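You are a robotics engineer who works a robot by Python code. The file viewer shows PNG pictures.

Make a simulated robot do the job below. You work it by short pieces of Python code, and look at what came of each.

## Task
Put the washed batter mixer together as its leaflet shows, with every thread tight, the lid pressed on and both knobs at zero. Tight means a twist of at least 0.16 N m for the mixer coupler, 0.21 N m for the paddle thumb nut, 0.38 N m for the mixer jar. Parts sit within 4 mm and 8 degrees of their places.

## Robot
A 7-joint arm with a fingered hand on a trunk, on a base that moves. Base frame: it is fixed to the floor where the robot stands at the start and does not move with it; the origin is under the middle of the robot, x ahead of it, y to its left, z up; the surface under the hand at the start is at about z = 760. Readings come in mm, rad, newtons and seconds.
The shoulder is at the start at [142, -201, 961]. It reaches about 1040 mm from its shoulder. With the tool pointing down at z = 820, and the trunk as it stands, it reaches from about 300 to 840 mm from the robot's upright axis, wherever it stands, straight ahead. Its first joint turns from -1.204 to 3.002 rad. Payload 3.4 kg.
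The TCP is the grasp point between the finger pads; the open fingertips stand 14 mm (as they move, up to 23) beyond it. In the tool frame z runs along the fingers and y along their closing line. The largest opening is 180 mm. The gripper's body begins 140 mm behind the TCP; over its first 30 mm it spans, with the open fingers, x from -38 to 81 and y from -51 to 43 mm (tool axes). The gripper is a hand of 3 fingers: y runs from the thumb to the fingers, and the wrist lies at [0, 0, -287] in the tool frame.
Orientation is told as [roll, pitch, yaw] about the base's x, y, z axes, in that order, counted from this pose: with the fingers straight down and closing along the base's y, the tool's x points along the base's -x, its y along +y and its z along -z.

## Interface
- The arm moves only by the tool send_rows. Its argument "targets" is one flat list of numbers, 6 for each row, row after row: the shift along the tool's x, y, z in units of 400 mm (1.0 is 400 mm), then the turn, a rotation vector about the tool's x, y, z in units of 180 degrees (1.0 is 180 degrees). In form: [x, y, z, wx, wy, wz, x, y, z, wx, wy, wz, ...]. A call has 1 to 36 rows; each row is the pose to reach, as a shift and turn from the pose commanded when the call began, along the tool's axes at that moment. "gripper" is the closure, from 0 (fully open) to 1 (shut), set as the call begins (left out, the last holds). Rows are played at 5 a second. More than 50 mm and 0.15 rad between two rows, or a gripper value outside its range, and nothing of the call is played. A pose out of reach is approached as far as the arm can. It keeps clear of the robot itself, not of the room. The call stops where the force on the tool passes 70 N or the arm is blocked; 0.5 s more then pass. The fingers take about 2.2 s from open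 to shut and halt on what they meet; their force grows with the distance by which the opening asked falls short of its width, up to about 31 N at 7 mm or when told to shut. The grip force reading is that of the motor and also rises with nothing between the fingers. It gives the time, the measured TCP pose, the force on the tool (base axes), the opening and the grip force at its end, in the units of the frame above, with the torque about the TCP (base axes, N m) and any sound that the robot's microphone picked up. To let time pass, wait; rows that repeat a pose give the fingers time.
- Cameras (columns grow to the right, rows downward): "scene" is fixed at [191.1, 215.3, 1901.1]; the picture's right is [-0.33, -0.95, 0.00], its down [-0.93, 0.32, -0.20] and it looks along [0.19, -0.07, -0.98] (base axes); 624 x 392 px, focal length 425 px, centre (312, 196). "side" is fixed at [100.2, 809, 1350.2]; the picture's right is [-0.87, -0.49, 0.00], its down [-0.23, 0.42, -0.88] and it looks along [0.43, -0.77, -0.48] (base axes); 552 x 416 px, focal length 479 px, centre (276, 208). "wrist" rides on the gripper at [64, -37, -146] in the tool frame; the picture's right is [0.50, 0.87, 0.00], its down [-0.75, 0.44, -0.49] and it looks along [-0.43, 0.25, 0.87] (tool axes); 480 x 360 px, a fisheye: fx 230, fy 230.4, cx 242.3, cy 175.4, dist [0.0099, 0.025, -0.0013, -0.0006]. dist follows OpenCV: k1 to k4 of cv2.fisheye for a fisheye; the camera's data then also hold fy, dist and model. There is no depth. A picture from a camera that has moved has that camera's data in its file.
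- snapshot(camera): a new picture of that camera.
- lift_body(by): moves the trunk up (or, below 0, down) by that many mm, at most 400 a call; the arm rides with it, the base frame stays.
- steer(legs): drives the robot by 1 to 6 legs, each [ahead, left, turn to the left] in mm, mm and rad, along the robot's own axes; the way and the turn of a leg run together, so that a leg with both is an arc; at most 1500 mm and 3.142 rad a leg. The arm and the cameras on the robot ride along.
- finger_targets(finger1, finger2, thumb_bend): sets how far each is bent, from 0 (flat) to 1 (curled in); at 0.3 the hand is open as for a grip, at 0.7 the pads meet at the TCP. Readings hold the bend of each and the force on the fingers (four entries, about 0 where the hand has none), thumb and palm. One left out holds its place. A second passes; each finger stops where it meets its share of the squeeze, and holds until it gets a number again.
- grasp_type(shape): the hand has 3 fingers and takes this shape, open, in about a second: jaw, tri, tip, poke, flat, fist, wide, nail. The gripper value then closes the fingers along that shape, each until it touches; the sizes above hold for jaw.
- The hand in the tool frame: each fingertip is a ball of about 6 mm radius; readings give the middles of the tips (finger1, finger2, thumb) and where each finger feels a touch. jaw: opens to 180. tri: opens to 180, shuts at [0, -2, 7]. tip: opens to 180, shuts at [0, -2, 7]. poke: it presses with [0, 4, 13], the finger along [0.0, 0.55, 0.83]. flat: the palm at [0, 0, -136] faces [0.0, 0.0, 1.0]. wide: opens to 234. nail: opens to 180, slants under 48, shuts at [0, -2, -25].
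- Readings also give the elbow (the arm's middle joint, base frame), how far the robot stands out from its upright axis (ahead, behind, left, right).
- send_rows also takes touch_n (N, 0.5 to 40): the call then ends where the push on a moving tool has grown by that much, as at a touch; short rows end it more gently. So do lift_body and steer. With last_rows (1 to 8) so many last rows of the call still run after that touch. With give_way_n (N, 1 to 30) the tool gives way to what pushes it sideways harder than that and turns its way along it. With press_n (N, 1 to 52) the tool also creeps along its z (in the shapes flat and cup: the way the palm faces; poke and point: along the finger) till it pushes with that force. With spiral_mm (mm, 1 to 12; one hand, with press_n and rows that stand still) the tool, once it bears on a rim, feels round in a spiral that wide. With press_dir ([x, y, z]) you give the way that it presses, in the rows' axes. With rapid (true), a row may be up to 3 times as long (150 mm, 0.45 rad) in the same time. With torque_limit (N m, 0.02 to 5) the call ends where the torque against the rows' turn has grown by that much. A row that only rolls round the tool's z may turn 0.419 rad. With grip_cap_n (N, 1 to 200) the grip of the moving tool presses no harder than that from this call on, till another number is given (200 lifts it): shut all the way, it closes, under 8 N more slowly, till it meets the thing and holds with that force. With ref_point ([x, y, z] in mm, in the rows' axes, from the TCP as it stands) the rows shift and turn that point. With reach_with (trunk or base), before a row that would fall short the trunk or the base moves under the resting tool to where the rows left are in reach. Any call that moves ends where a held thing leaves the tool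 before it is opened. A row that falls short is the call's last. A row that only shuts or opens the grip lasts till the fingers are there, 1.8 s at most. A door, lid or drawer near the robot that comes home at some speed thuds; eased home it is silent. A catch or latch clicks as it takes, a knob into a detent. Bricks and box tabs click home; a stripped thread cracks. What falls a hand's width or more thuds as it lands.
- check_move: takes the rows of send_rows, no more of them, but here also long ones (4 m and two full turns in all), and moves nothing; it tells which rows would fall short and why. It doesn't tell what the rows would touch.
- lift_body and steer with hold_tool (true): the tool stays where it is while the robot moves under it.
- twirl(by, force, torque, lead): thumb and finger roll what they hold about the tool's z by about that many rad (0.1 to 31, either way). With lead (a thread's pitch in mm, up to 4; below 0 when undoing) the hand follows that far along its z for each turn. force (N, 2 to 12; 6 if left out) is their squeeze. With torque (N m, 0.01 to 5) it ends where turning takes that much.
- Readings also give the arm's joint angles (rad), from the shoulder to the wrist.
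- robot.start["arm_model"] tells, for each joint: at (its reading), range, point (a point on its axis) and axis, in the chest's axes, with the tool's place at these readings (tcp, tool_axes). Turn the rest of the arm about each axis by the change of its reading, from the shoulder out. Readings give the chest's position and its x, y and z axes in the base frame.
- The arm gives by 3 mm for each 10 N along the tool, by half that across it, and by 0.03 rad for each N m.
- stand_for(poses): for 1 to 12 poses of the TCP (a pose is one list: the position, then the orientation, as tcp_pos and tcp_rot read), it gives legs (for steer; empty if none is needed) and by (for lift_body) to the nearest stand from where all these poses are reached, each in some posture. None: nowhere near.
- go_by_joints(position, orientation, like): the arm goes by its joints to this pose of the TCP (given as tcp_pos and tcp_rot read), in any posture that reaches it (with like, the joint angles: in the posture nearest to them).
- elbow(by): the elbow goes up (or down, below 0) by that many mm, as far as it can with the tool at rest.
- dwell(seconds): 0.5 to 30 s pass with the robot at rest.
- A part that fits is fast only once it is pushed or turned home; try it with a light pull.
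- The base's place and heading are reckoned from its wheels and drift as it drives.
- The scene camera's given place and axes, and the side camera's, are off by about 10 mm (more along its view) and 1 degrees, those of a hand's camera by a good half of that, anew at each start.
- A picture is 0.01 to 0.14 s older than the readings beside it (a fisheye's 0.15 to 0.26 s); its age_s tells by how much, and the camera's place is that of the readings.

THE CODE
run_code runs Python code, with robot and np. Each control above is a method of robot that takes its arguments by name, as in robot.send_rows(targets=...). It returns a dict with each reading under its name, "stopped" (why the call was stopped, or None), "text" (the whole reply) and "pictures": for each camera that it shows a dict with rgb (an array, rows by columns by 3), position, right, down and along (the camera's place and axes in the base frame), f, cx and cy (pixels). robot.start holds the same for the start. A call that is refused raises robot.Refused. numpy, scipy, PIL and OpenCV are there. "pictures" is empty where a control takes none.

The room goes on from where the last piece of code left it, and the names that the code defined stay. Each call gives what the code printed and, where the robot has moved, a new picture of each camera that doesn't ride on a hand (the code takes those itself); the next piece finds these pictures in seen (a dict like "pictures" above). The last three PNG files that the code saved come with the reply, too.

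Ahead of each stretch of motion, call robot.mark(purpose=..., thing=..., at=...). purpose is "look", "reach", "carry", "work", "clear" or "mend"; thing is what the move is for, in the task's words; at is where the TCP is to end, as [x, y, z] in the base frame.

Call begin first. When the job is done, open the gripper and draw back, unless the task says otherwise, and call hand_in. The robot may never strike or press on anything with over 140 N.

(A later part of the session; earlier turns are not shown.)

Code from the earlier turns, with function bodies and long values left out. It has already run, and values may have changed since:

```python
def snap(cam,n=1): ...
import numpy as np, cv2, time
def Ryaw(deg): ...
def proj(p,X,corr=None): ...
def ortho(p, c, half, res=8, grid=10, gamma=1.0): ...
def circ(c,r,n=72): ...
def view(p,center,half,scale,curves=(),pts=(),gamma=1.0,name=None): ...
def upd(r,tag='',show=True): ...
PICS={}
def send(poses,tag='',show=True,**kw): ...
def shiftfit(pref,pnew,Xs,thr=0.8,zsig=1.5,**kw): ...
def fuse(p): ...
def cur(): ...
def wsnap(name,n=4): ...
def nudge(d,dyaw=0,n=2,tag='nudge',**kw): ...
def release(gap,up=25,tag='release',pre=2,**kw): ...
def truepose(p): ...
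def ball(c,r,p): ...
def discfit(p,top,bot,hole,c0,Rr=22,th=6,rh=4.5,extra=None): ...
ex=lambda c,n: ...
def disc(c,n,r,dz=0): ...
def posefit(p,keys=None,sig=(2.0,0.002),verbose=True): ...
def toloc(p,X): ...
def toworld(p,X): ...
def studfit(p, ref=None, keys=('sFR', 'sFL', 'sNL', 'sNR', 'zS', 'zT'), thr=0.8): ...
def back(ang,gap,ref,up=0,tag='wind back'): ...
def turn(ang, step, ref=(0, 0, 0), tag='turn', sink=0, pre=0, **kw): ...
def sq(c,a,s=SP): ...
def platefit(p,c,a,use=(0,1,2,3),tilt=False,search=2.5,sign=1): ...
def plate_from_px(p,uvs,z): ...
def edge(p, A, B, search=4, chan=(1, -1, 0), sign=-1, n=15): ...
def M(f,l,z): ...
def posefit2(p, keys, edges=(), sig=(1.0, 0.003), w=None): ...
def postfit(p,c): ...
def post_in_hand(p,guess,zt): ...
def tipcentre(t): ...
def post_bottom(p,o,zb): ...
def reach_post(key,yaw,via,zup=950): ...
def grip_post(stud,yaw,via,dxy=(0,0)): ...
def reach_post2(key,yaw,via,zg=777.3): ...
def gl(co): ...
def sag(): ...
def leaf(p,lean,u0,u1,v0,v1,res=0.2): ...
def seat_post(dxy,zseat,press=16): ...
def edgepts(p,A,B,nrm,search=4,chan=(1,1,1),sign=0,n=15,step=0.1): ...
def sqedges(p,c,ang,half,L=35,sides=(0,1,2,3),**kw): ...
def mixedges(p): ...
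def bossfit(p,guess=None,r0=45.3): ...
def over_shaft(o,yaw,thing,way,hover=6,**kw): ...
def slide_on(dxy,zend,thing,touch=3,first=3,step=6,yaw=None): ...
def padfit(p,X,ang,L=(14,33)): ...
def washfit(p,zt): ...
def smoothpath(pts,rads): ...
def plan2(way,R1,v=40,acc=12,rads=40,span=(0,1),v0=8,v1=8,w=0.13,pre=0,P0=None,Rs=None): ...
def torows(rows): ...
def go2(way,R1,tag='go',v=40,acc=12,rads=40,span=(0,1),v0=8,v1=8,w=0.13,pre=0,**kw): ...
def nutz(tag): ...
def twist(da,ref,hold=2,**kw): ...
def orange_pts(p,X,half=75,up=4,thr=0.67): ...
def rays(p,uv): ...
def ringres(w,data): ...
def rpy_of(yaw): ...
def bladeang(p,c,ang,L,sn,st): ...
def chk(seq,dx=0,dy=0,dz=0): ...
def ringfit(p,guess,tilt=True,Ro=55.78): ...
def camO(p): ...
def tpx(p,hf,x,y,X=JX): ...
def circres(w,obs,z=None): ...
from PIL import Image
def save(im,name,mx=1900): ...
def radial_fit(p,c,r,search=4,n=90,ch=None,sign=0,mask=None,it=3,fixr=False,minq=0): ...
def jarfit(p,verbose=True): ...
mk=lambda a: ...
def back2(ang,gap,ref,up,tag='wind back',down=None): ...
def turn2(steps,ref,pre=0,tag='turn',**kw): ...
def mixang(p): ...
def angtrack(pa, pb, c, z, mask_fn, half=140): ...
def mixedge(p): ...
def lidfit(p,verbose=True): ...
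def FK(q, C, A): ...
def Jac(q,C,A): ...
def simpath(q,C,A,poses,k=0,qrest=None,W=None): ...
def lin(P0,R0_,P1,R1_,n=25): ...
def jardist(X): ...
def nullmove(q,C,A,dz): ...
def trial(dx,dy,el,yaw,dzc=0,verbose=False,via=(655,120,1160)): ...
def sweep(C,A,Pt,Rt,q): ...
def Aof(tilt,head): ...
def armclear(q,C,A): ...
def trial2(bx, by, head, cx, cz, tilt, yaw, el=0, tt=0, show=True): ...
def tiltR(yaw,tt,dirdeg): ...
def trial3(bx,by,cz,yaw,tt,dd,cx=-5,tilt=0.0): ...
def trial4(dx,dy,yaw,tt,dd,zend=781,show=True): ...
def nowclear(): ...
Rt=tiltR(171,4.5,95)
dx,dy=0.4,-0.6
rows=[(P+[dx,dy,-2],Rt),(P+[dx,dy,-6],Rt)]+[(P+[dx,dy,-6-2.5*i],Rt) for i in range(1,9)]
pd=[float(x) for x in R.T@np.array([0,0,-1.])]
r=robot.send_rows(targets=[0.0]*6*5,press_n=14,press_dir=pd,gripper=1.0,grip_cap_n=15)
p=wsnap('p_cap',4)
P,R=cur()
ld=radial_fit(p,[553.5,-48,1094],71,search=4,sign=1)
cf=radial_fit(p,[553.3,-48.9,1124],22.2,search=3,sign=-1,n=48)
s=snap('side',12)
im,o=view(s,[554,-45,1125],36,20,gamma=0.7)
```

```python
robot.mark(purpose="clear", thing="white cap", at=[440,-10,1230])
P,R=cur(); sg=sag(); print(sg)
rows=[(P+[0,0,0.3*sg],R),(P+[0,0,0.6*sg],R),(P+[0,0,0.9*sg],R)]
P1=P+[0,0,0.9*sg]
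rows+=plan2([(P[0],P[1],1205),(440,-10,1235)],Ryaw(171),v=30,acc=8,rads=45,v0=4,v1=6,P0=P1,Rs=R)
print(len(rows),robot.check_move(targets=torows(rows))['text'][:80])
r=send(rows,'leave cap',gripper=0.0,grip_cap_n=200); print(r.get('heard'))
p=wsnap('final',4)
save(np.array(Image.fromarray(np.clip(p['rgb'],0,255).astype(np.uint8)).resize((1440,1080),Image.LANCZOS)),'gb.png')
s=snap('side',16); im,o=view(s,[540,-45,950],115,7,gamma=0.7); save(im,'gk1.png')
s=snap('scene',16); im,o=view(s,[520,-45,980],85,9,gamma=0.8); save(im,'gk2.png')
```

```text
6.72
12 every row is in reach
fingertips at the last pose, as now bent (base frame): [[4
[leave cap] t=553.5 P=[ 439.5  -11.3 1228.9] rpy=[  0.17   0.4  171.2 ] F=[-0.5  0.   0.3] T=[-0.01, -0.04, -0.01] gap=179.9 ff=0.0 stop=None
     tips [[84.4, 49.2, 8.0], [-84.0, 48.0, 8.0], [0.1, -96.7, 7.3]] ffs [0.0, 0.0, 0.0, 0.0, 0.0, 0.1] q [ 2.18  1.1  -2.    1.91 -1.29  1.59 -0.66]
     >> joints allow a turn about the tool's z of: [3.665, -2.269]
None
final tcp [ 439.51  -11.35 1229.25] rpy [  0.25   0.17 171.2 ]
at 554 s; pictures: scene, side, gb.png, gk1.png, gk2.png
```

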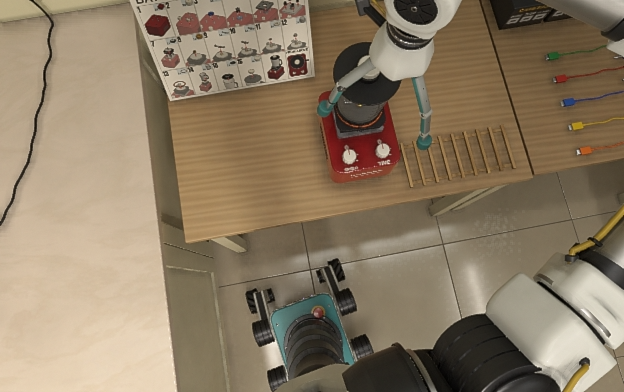

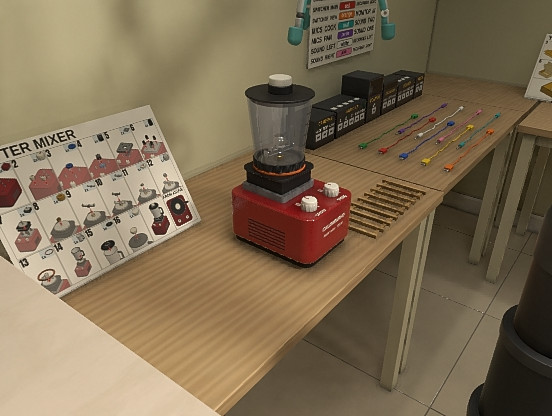

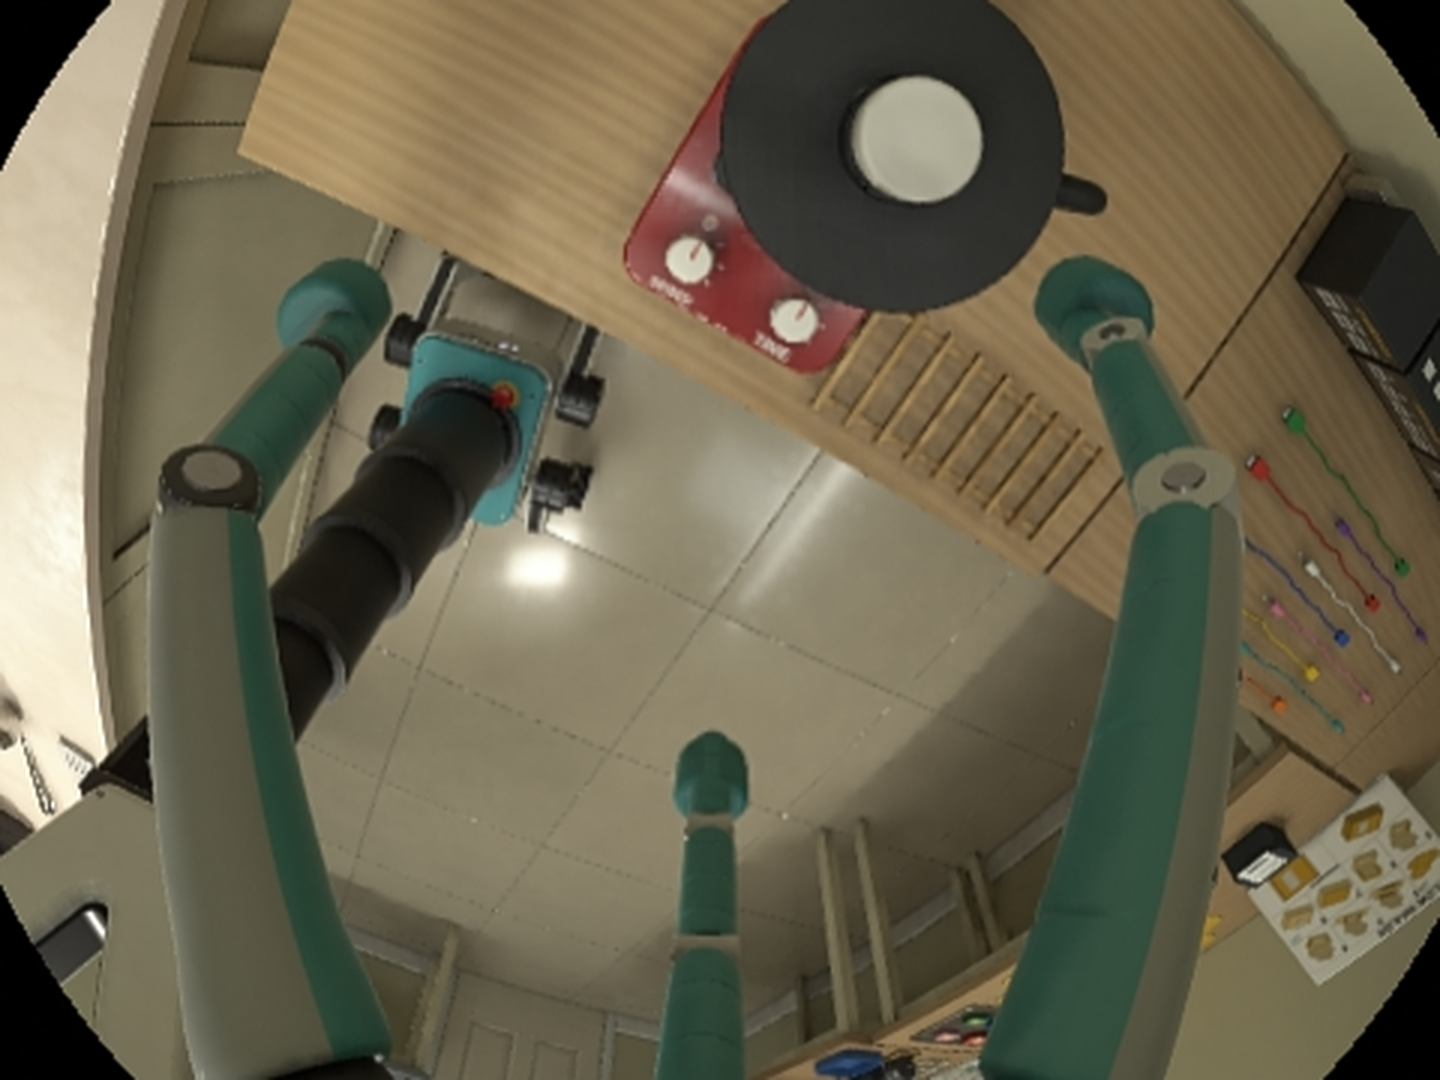

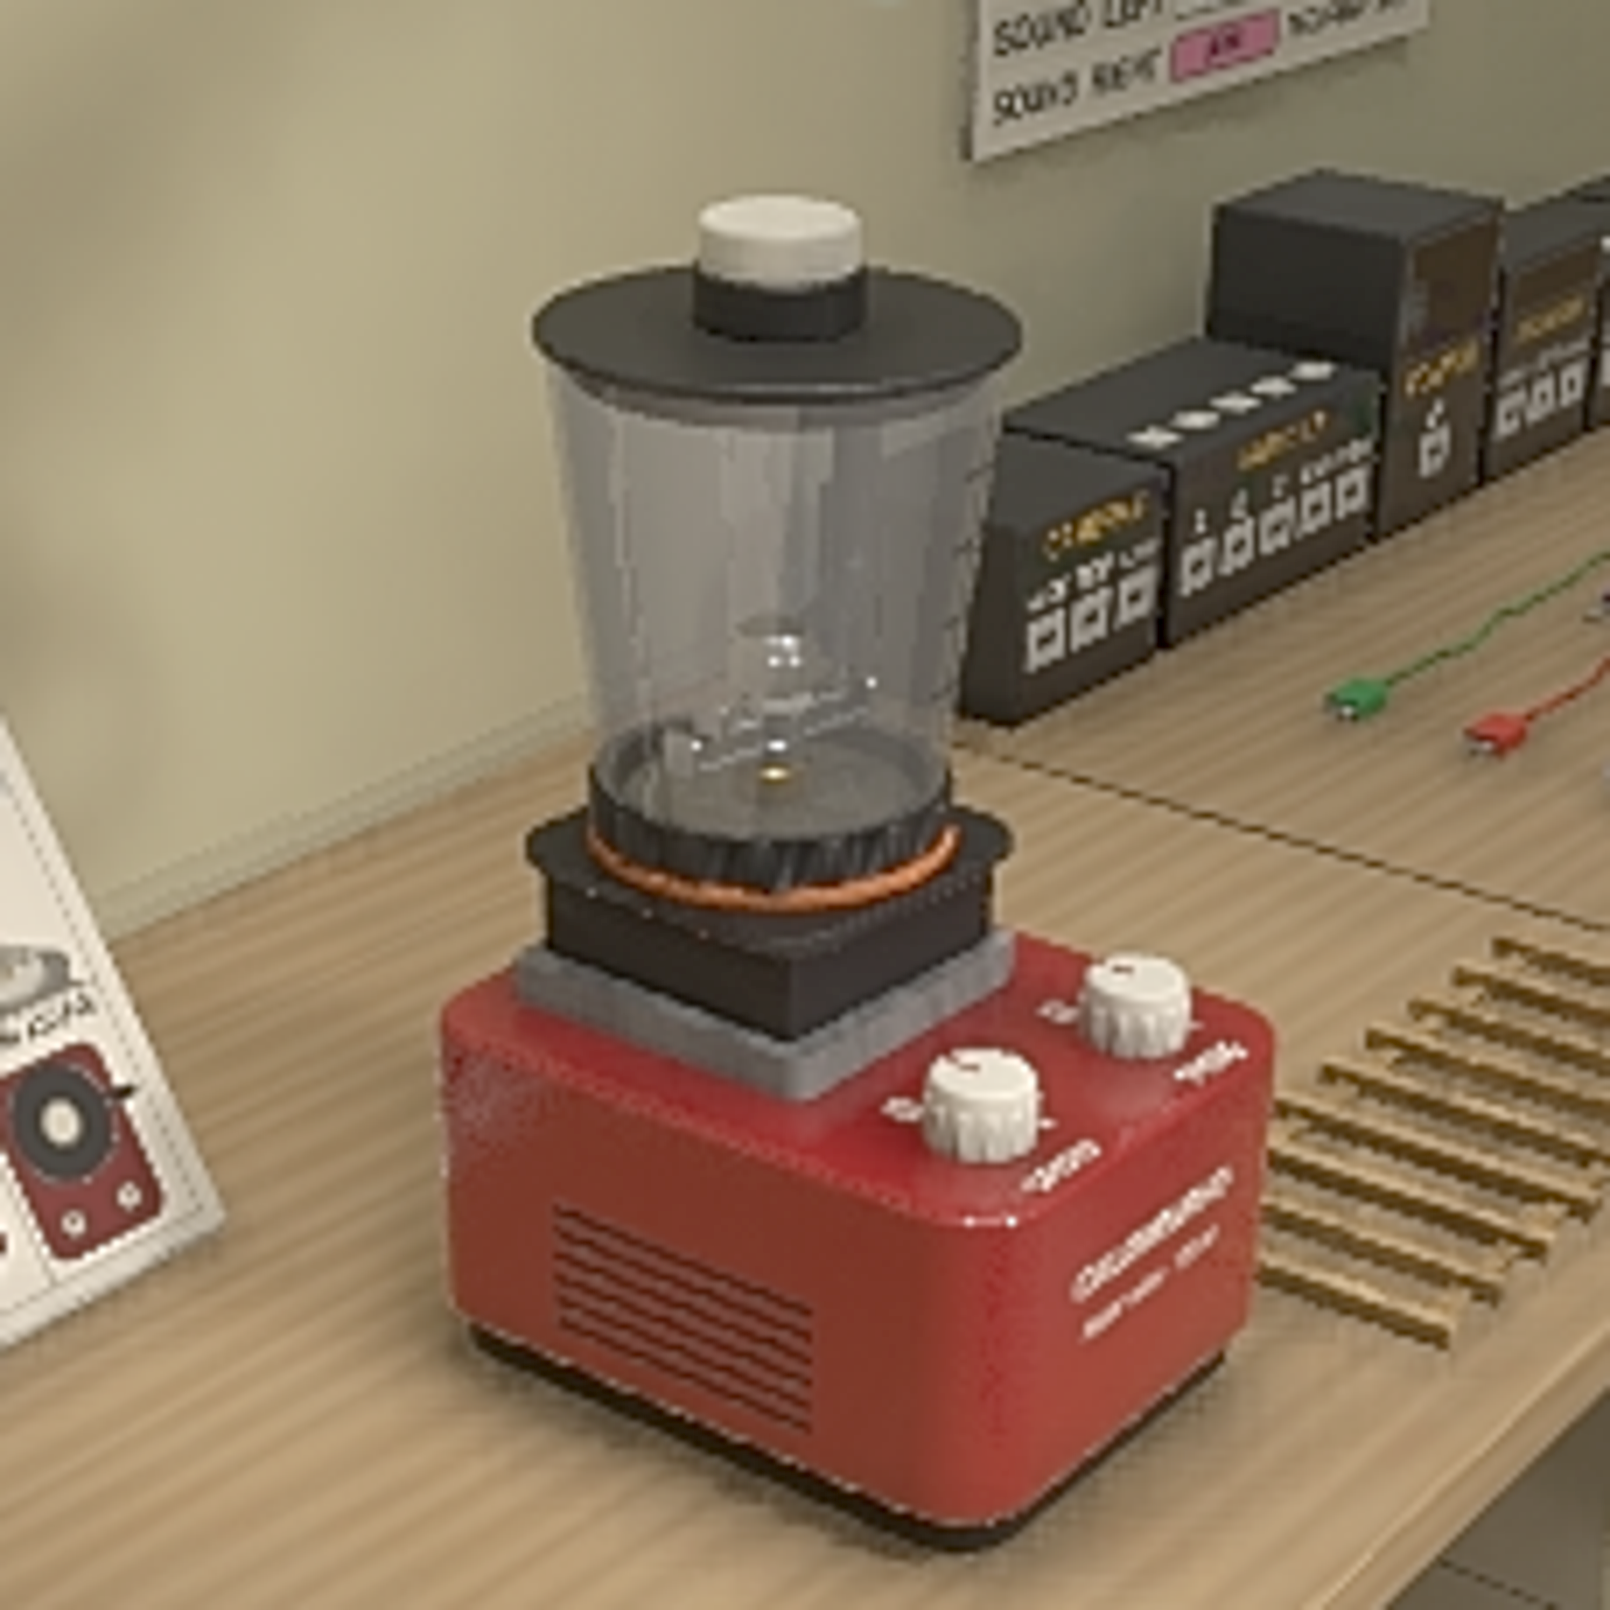

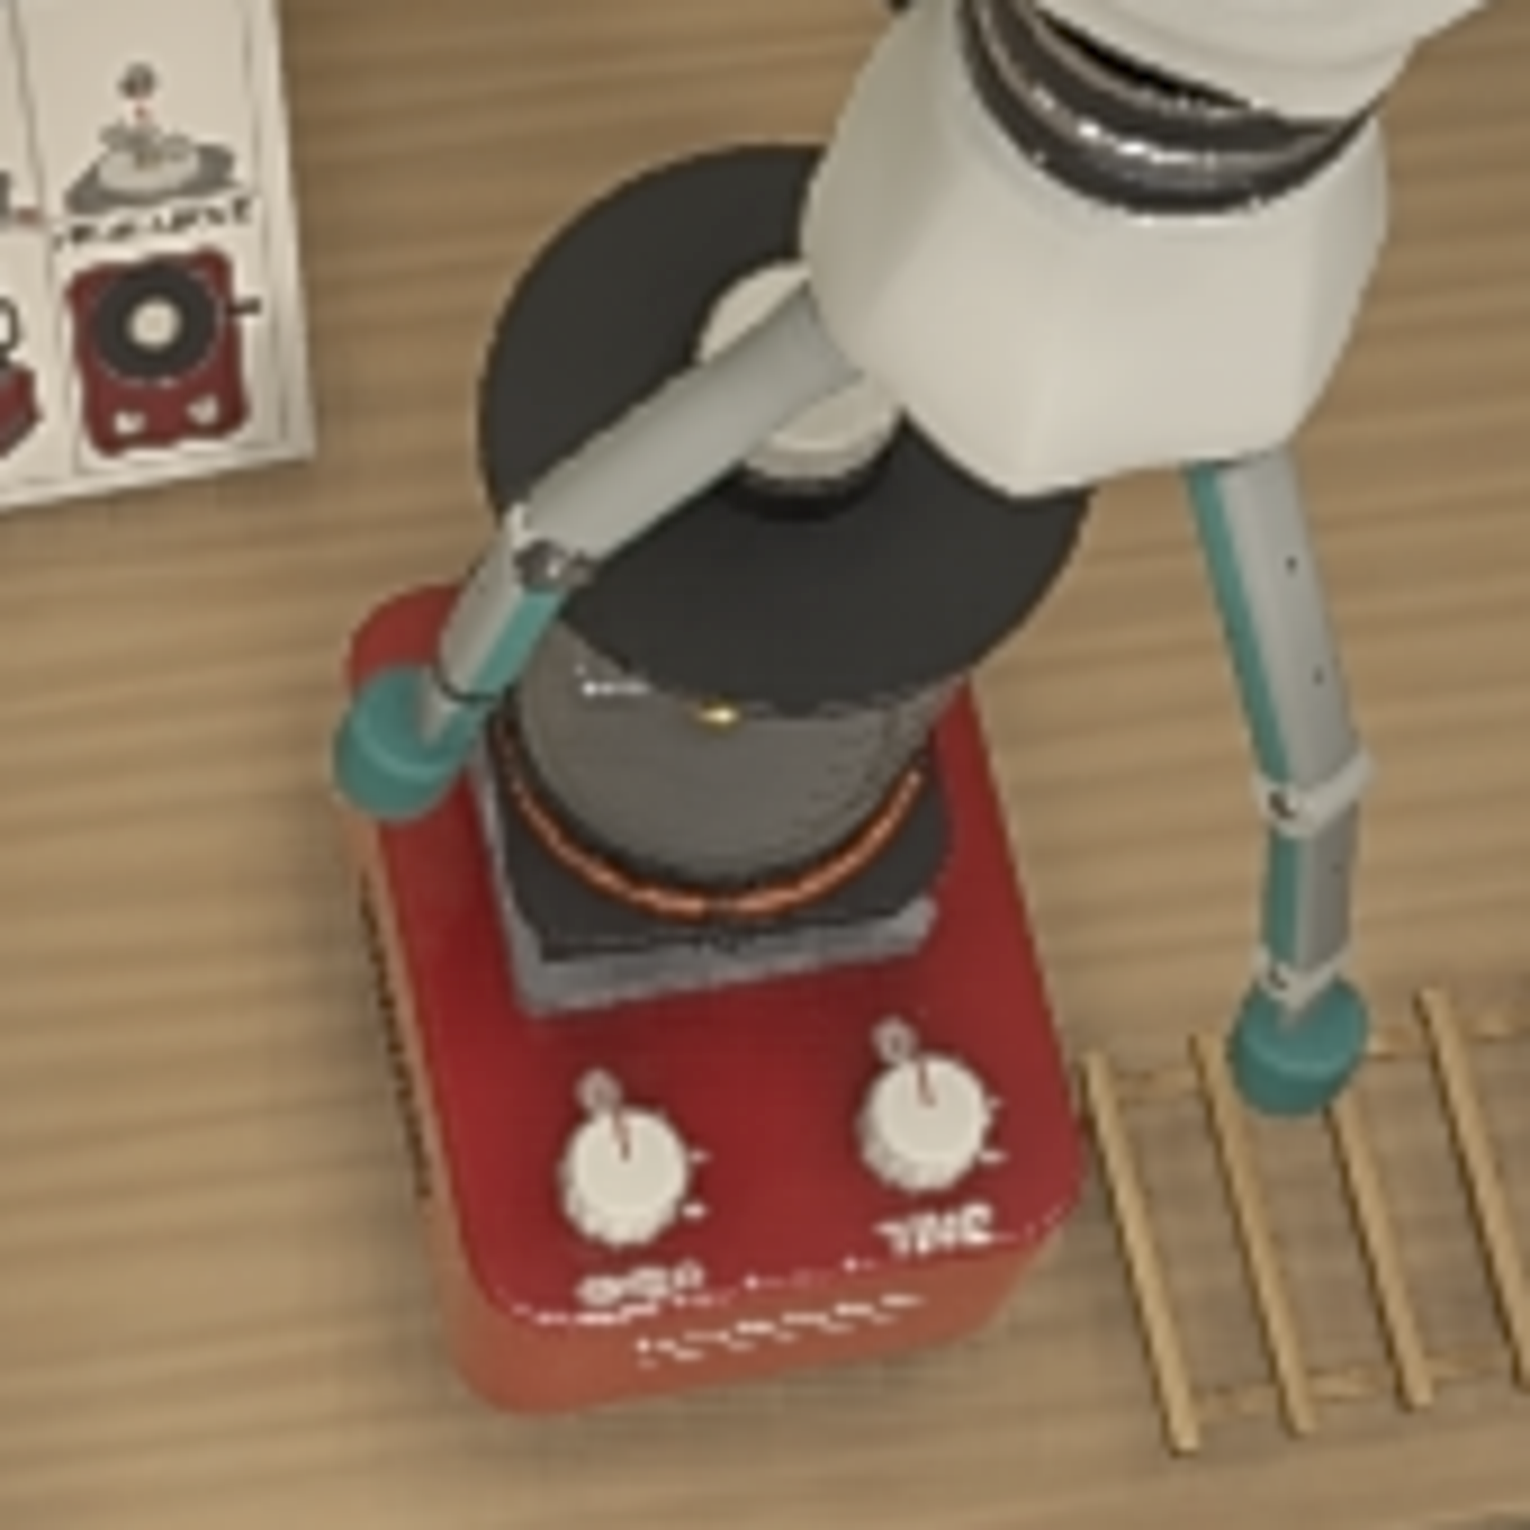

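```python
ims=[]
for n in ('final','jar1b','after_steer2'):
    p=PICS[n]; im=ortho(p,[447,-32,904],75,4.0,10000,0.9); ims.append(np.array(im[0] if isinstance(im,tuple) else im))
save(np.hstack(ims),'gb.png')
from scipy.ndimage import map_coordinates
def pointer(p,c):
    cc,rr,q=radial_fit(p,[c[0],c[1],904],14.5,search=3,sign=-1,n=36,ch=[0,0,1])
    img=p['rgb'].astype(float); g=img[...,0]-img[...,1]
    xs=np.arange(-12,12.01,0.25); X,Y=np.meshgrid(xs,xs); m=np.hypot(X,Y)<11.5
    uv=np.array(proj(p,np.c_[cc[0]+X[m],cc[1]+Y[m],np.full(m.sum(),904.)])); v=map_coordinates(g,[uv[:,1],uv[:,0]],order=3)
    w=np.clip(v-np.percentile(v,75),0,None)**2
    return cc.round(1),round(np.degrees(np.arctan2((w*Y[m]).sum(),(w*X[m]).sum())),1)
for n in ('final','jar1b','jar6','gasket_done'):
    p=PICS[n]; a=pointer(p,(452,11)); b=pointer(p,(439,-71)); d=a[0]-b[0]
    print(n,a,b,'heading from knob line',round(np.degrees(np.arctan2(d[1],d[0]))-90,1))
p=PICS['final']; im=ortho(p,[553,-70,1068],130,4.0,10000,0.7); save(np.array(im[0] if isinstance(im,tuple) else im),'gk1.png')
```

```text
final (array([445.7,  12.8, 904. ]), np.float64(-14.5)) (array([432.3, -70. , 904. ]), np.float64(-13.9)) heading from knob line -9.2
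jar1b (array([451.6,  13.4, 904. ]), np.float64(-10.9)) (array([438.2, -69.8, 904. ]), np.float64(-12.5)) heading from knob line -9.1
jar6 (array([452. ,  12.9, 904. ]), np.float64(-5.2)) (array([439. , -69.8, 904. ]), np.float64(-8.3)) heading from knob line -8.9
gasket_done (array([451.4,  14.2, 904. ]), np.float64(-7.8)) (array([438.2, -69.3, 904. ]), np.float64(-8.7)) heading from knob line -9.0
at 554 s; pictures: gb.png, gk1.png
```

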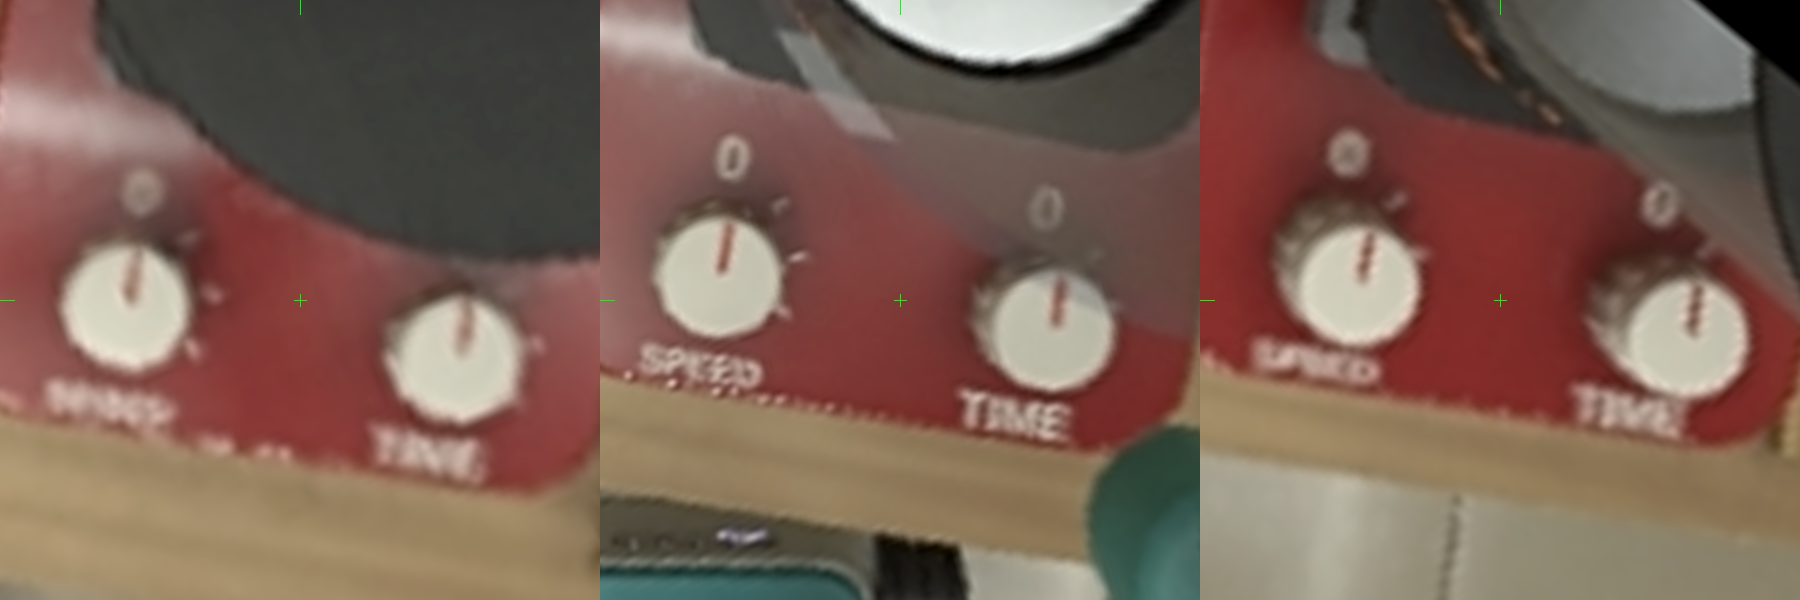

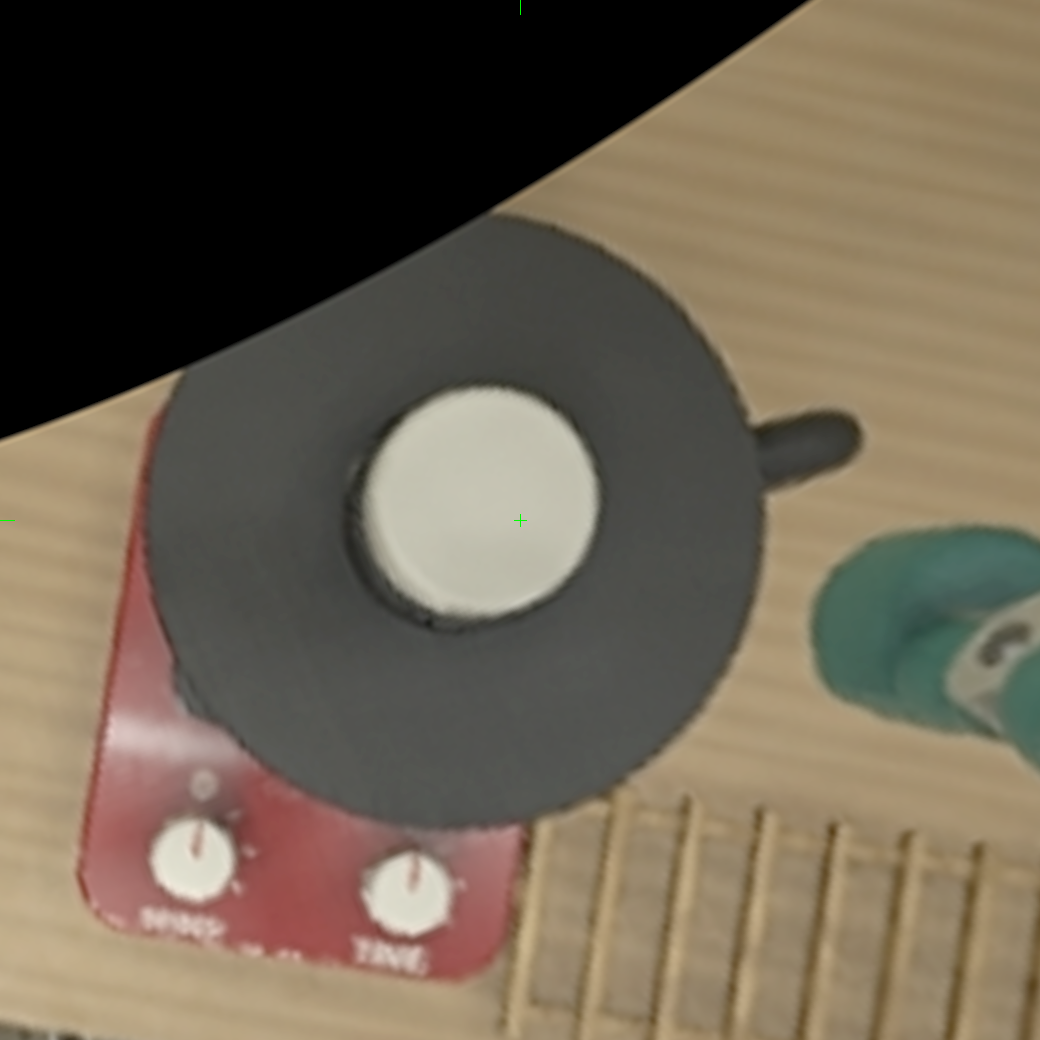

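Request:
hand_in()

```text
Handed in.
```

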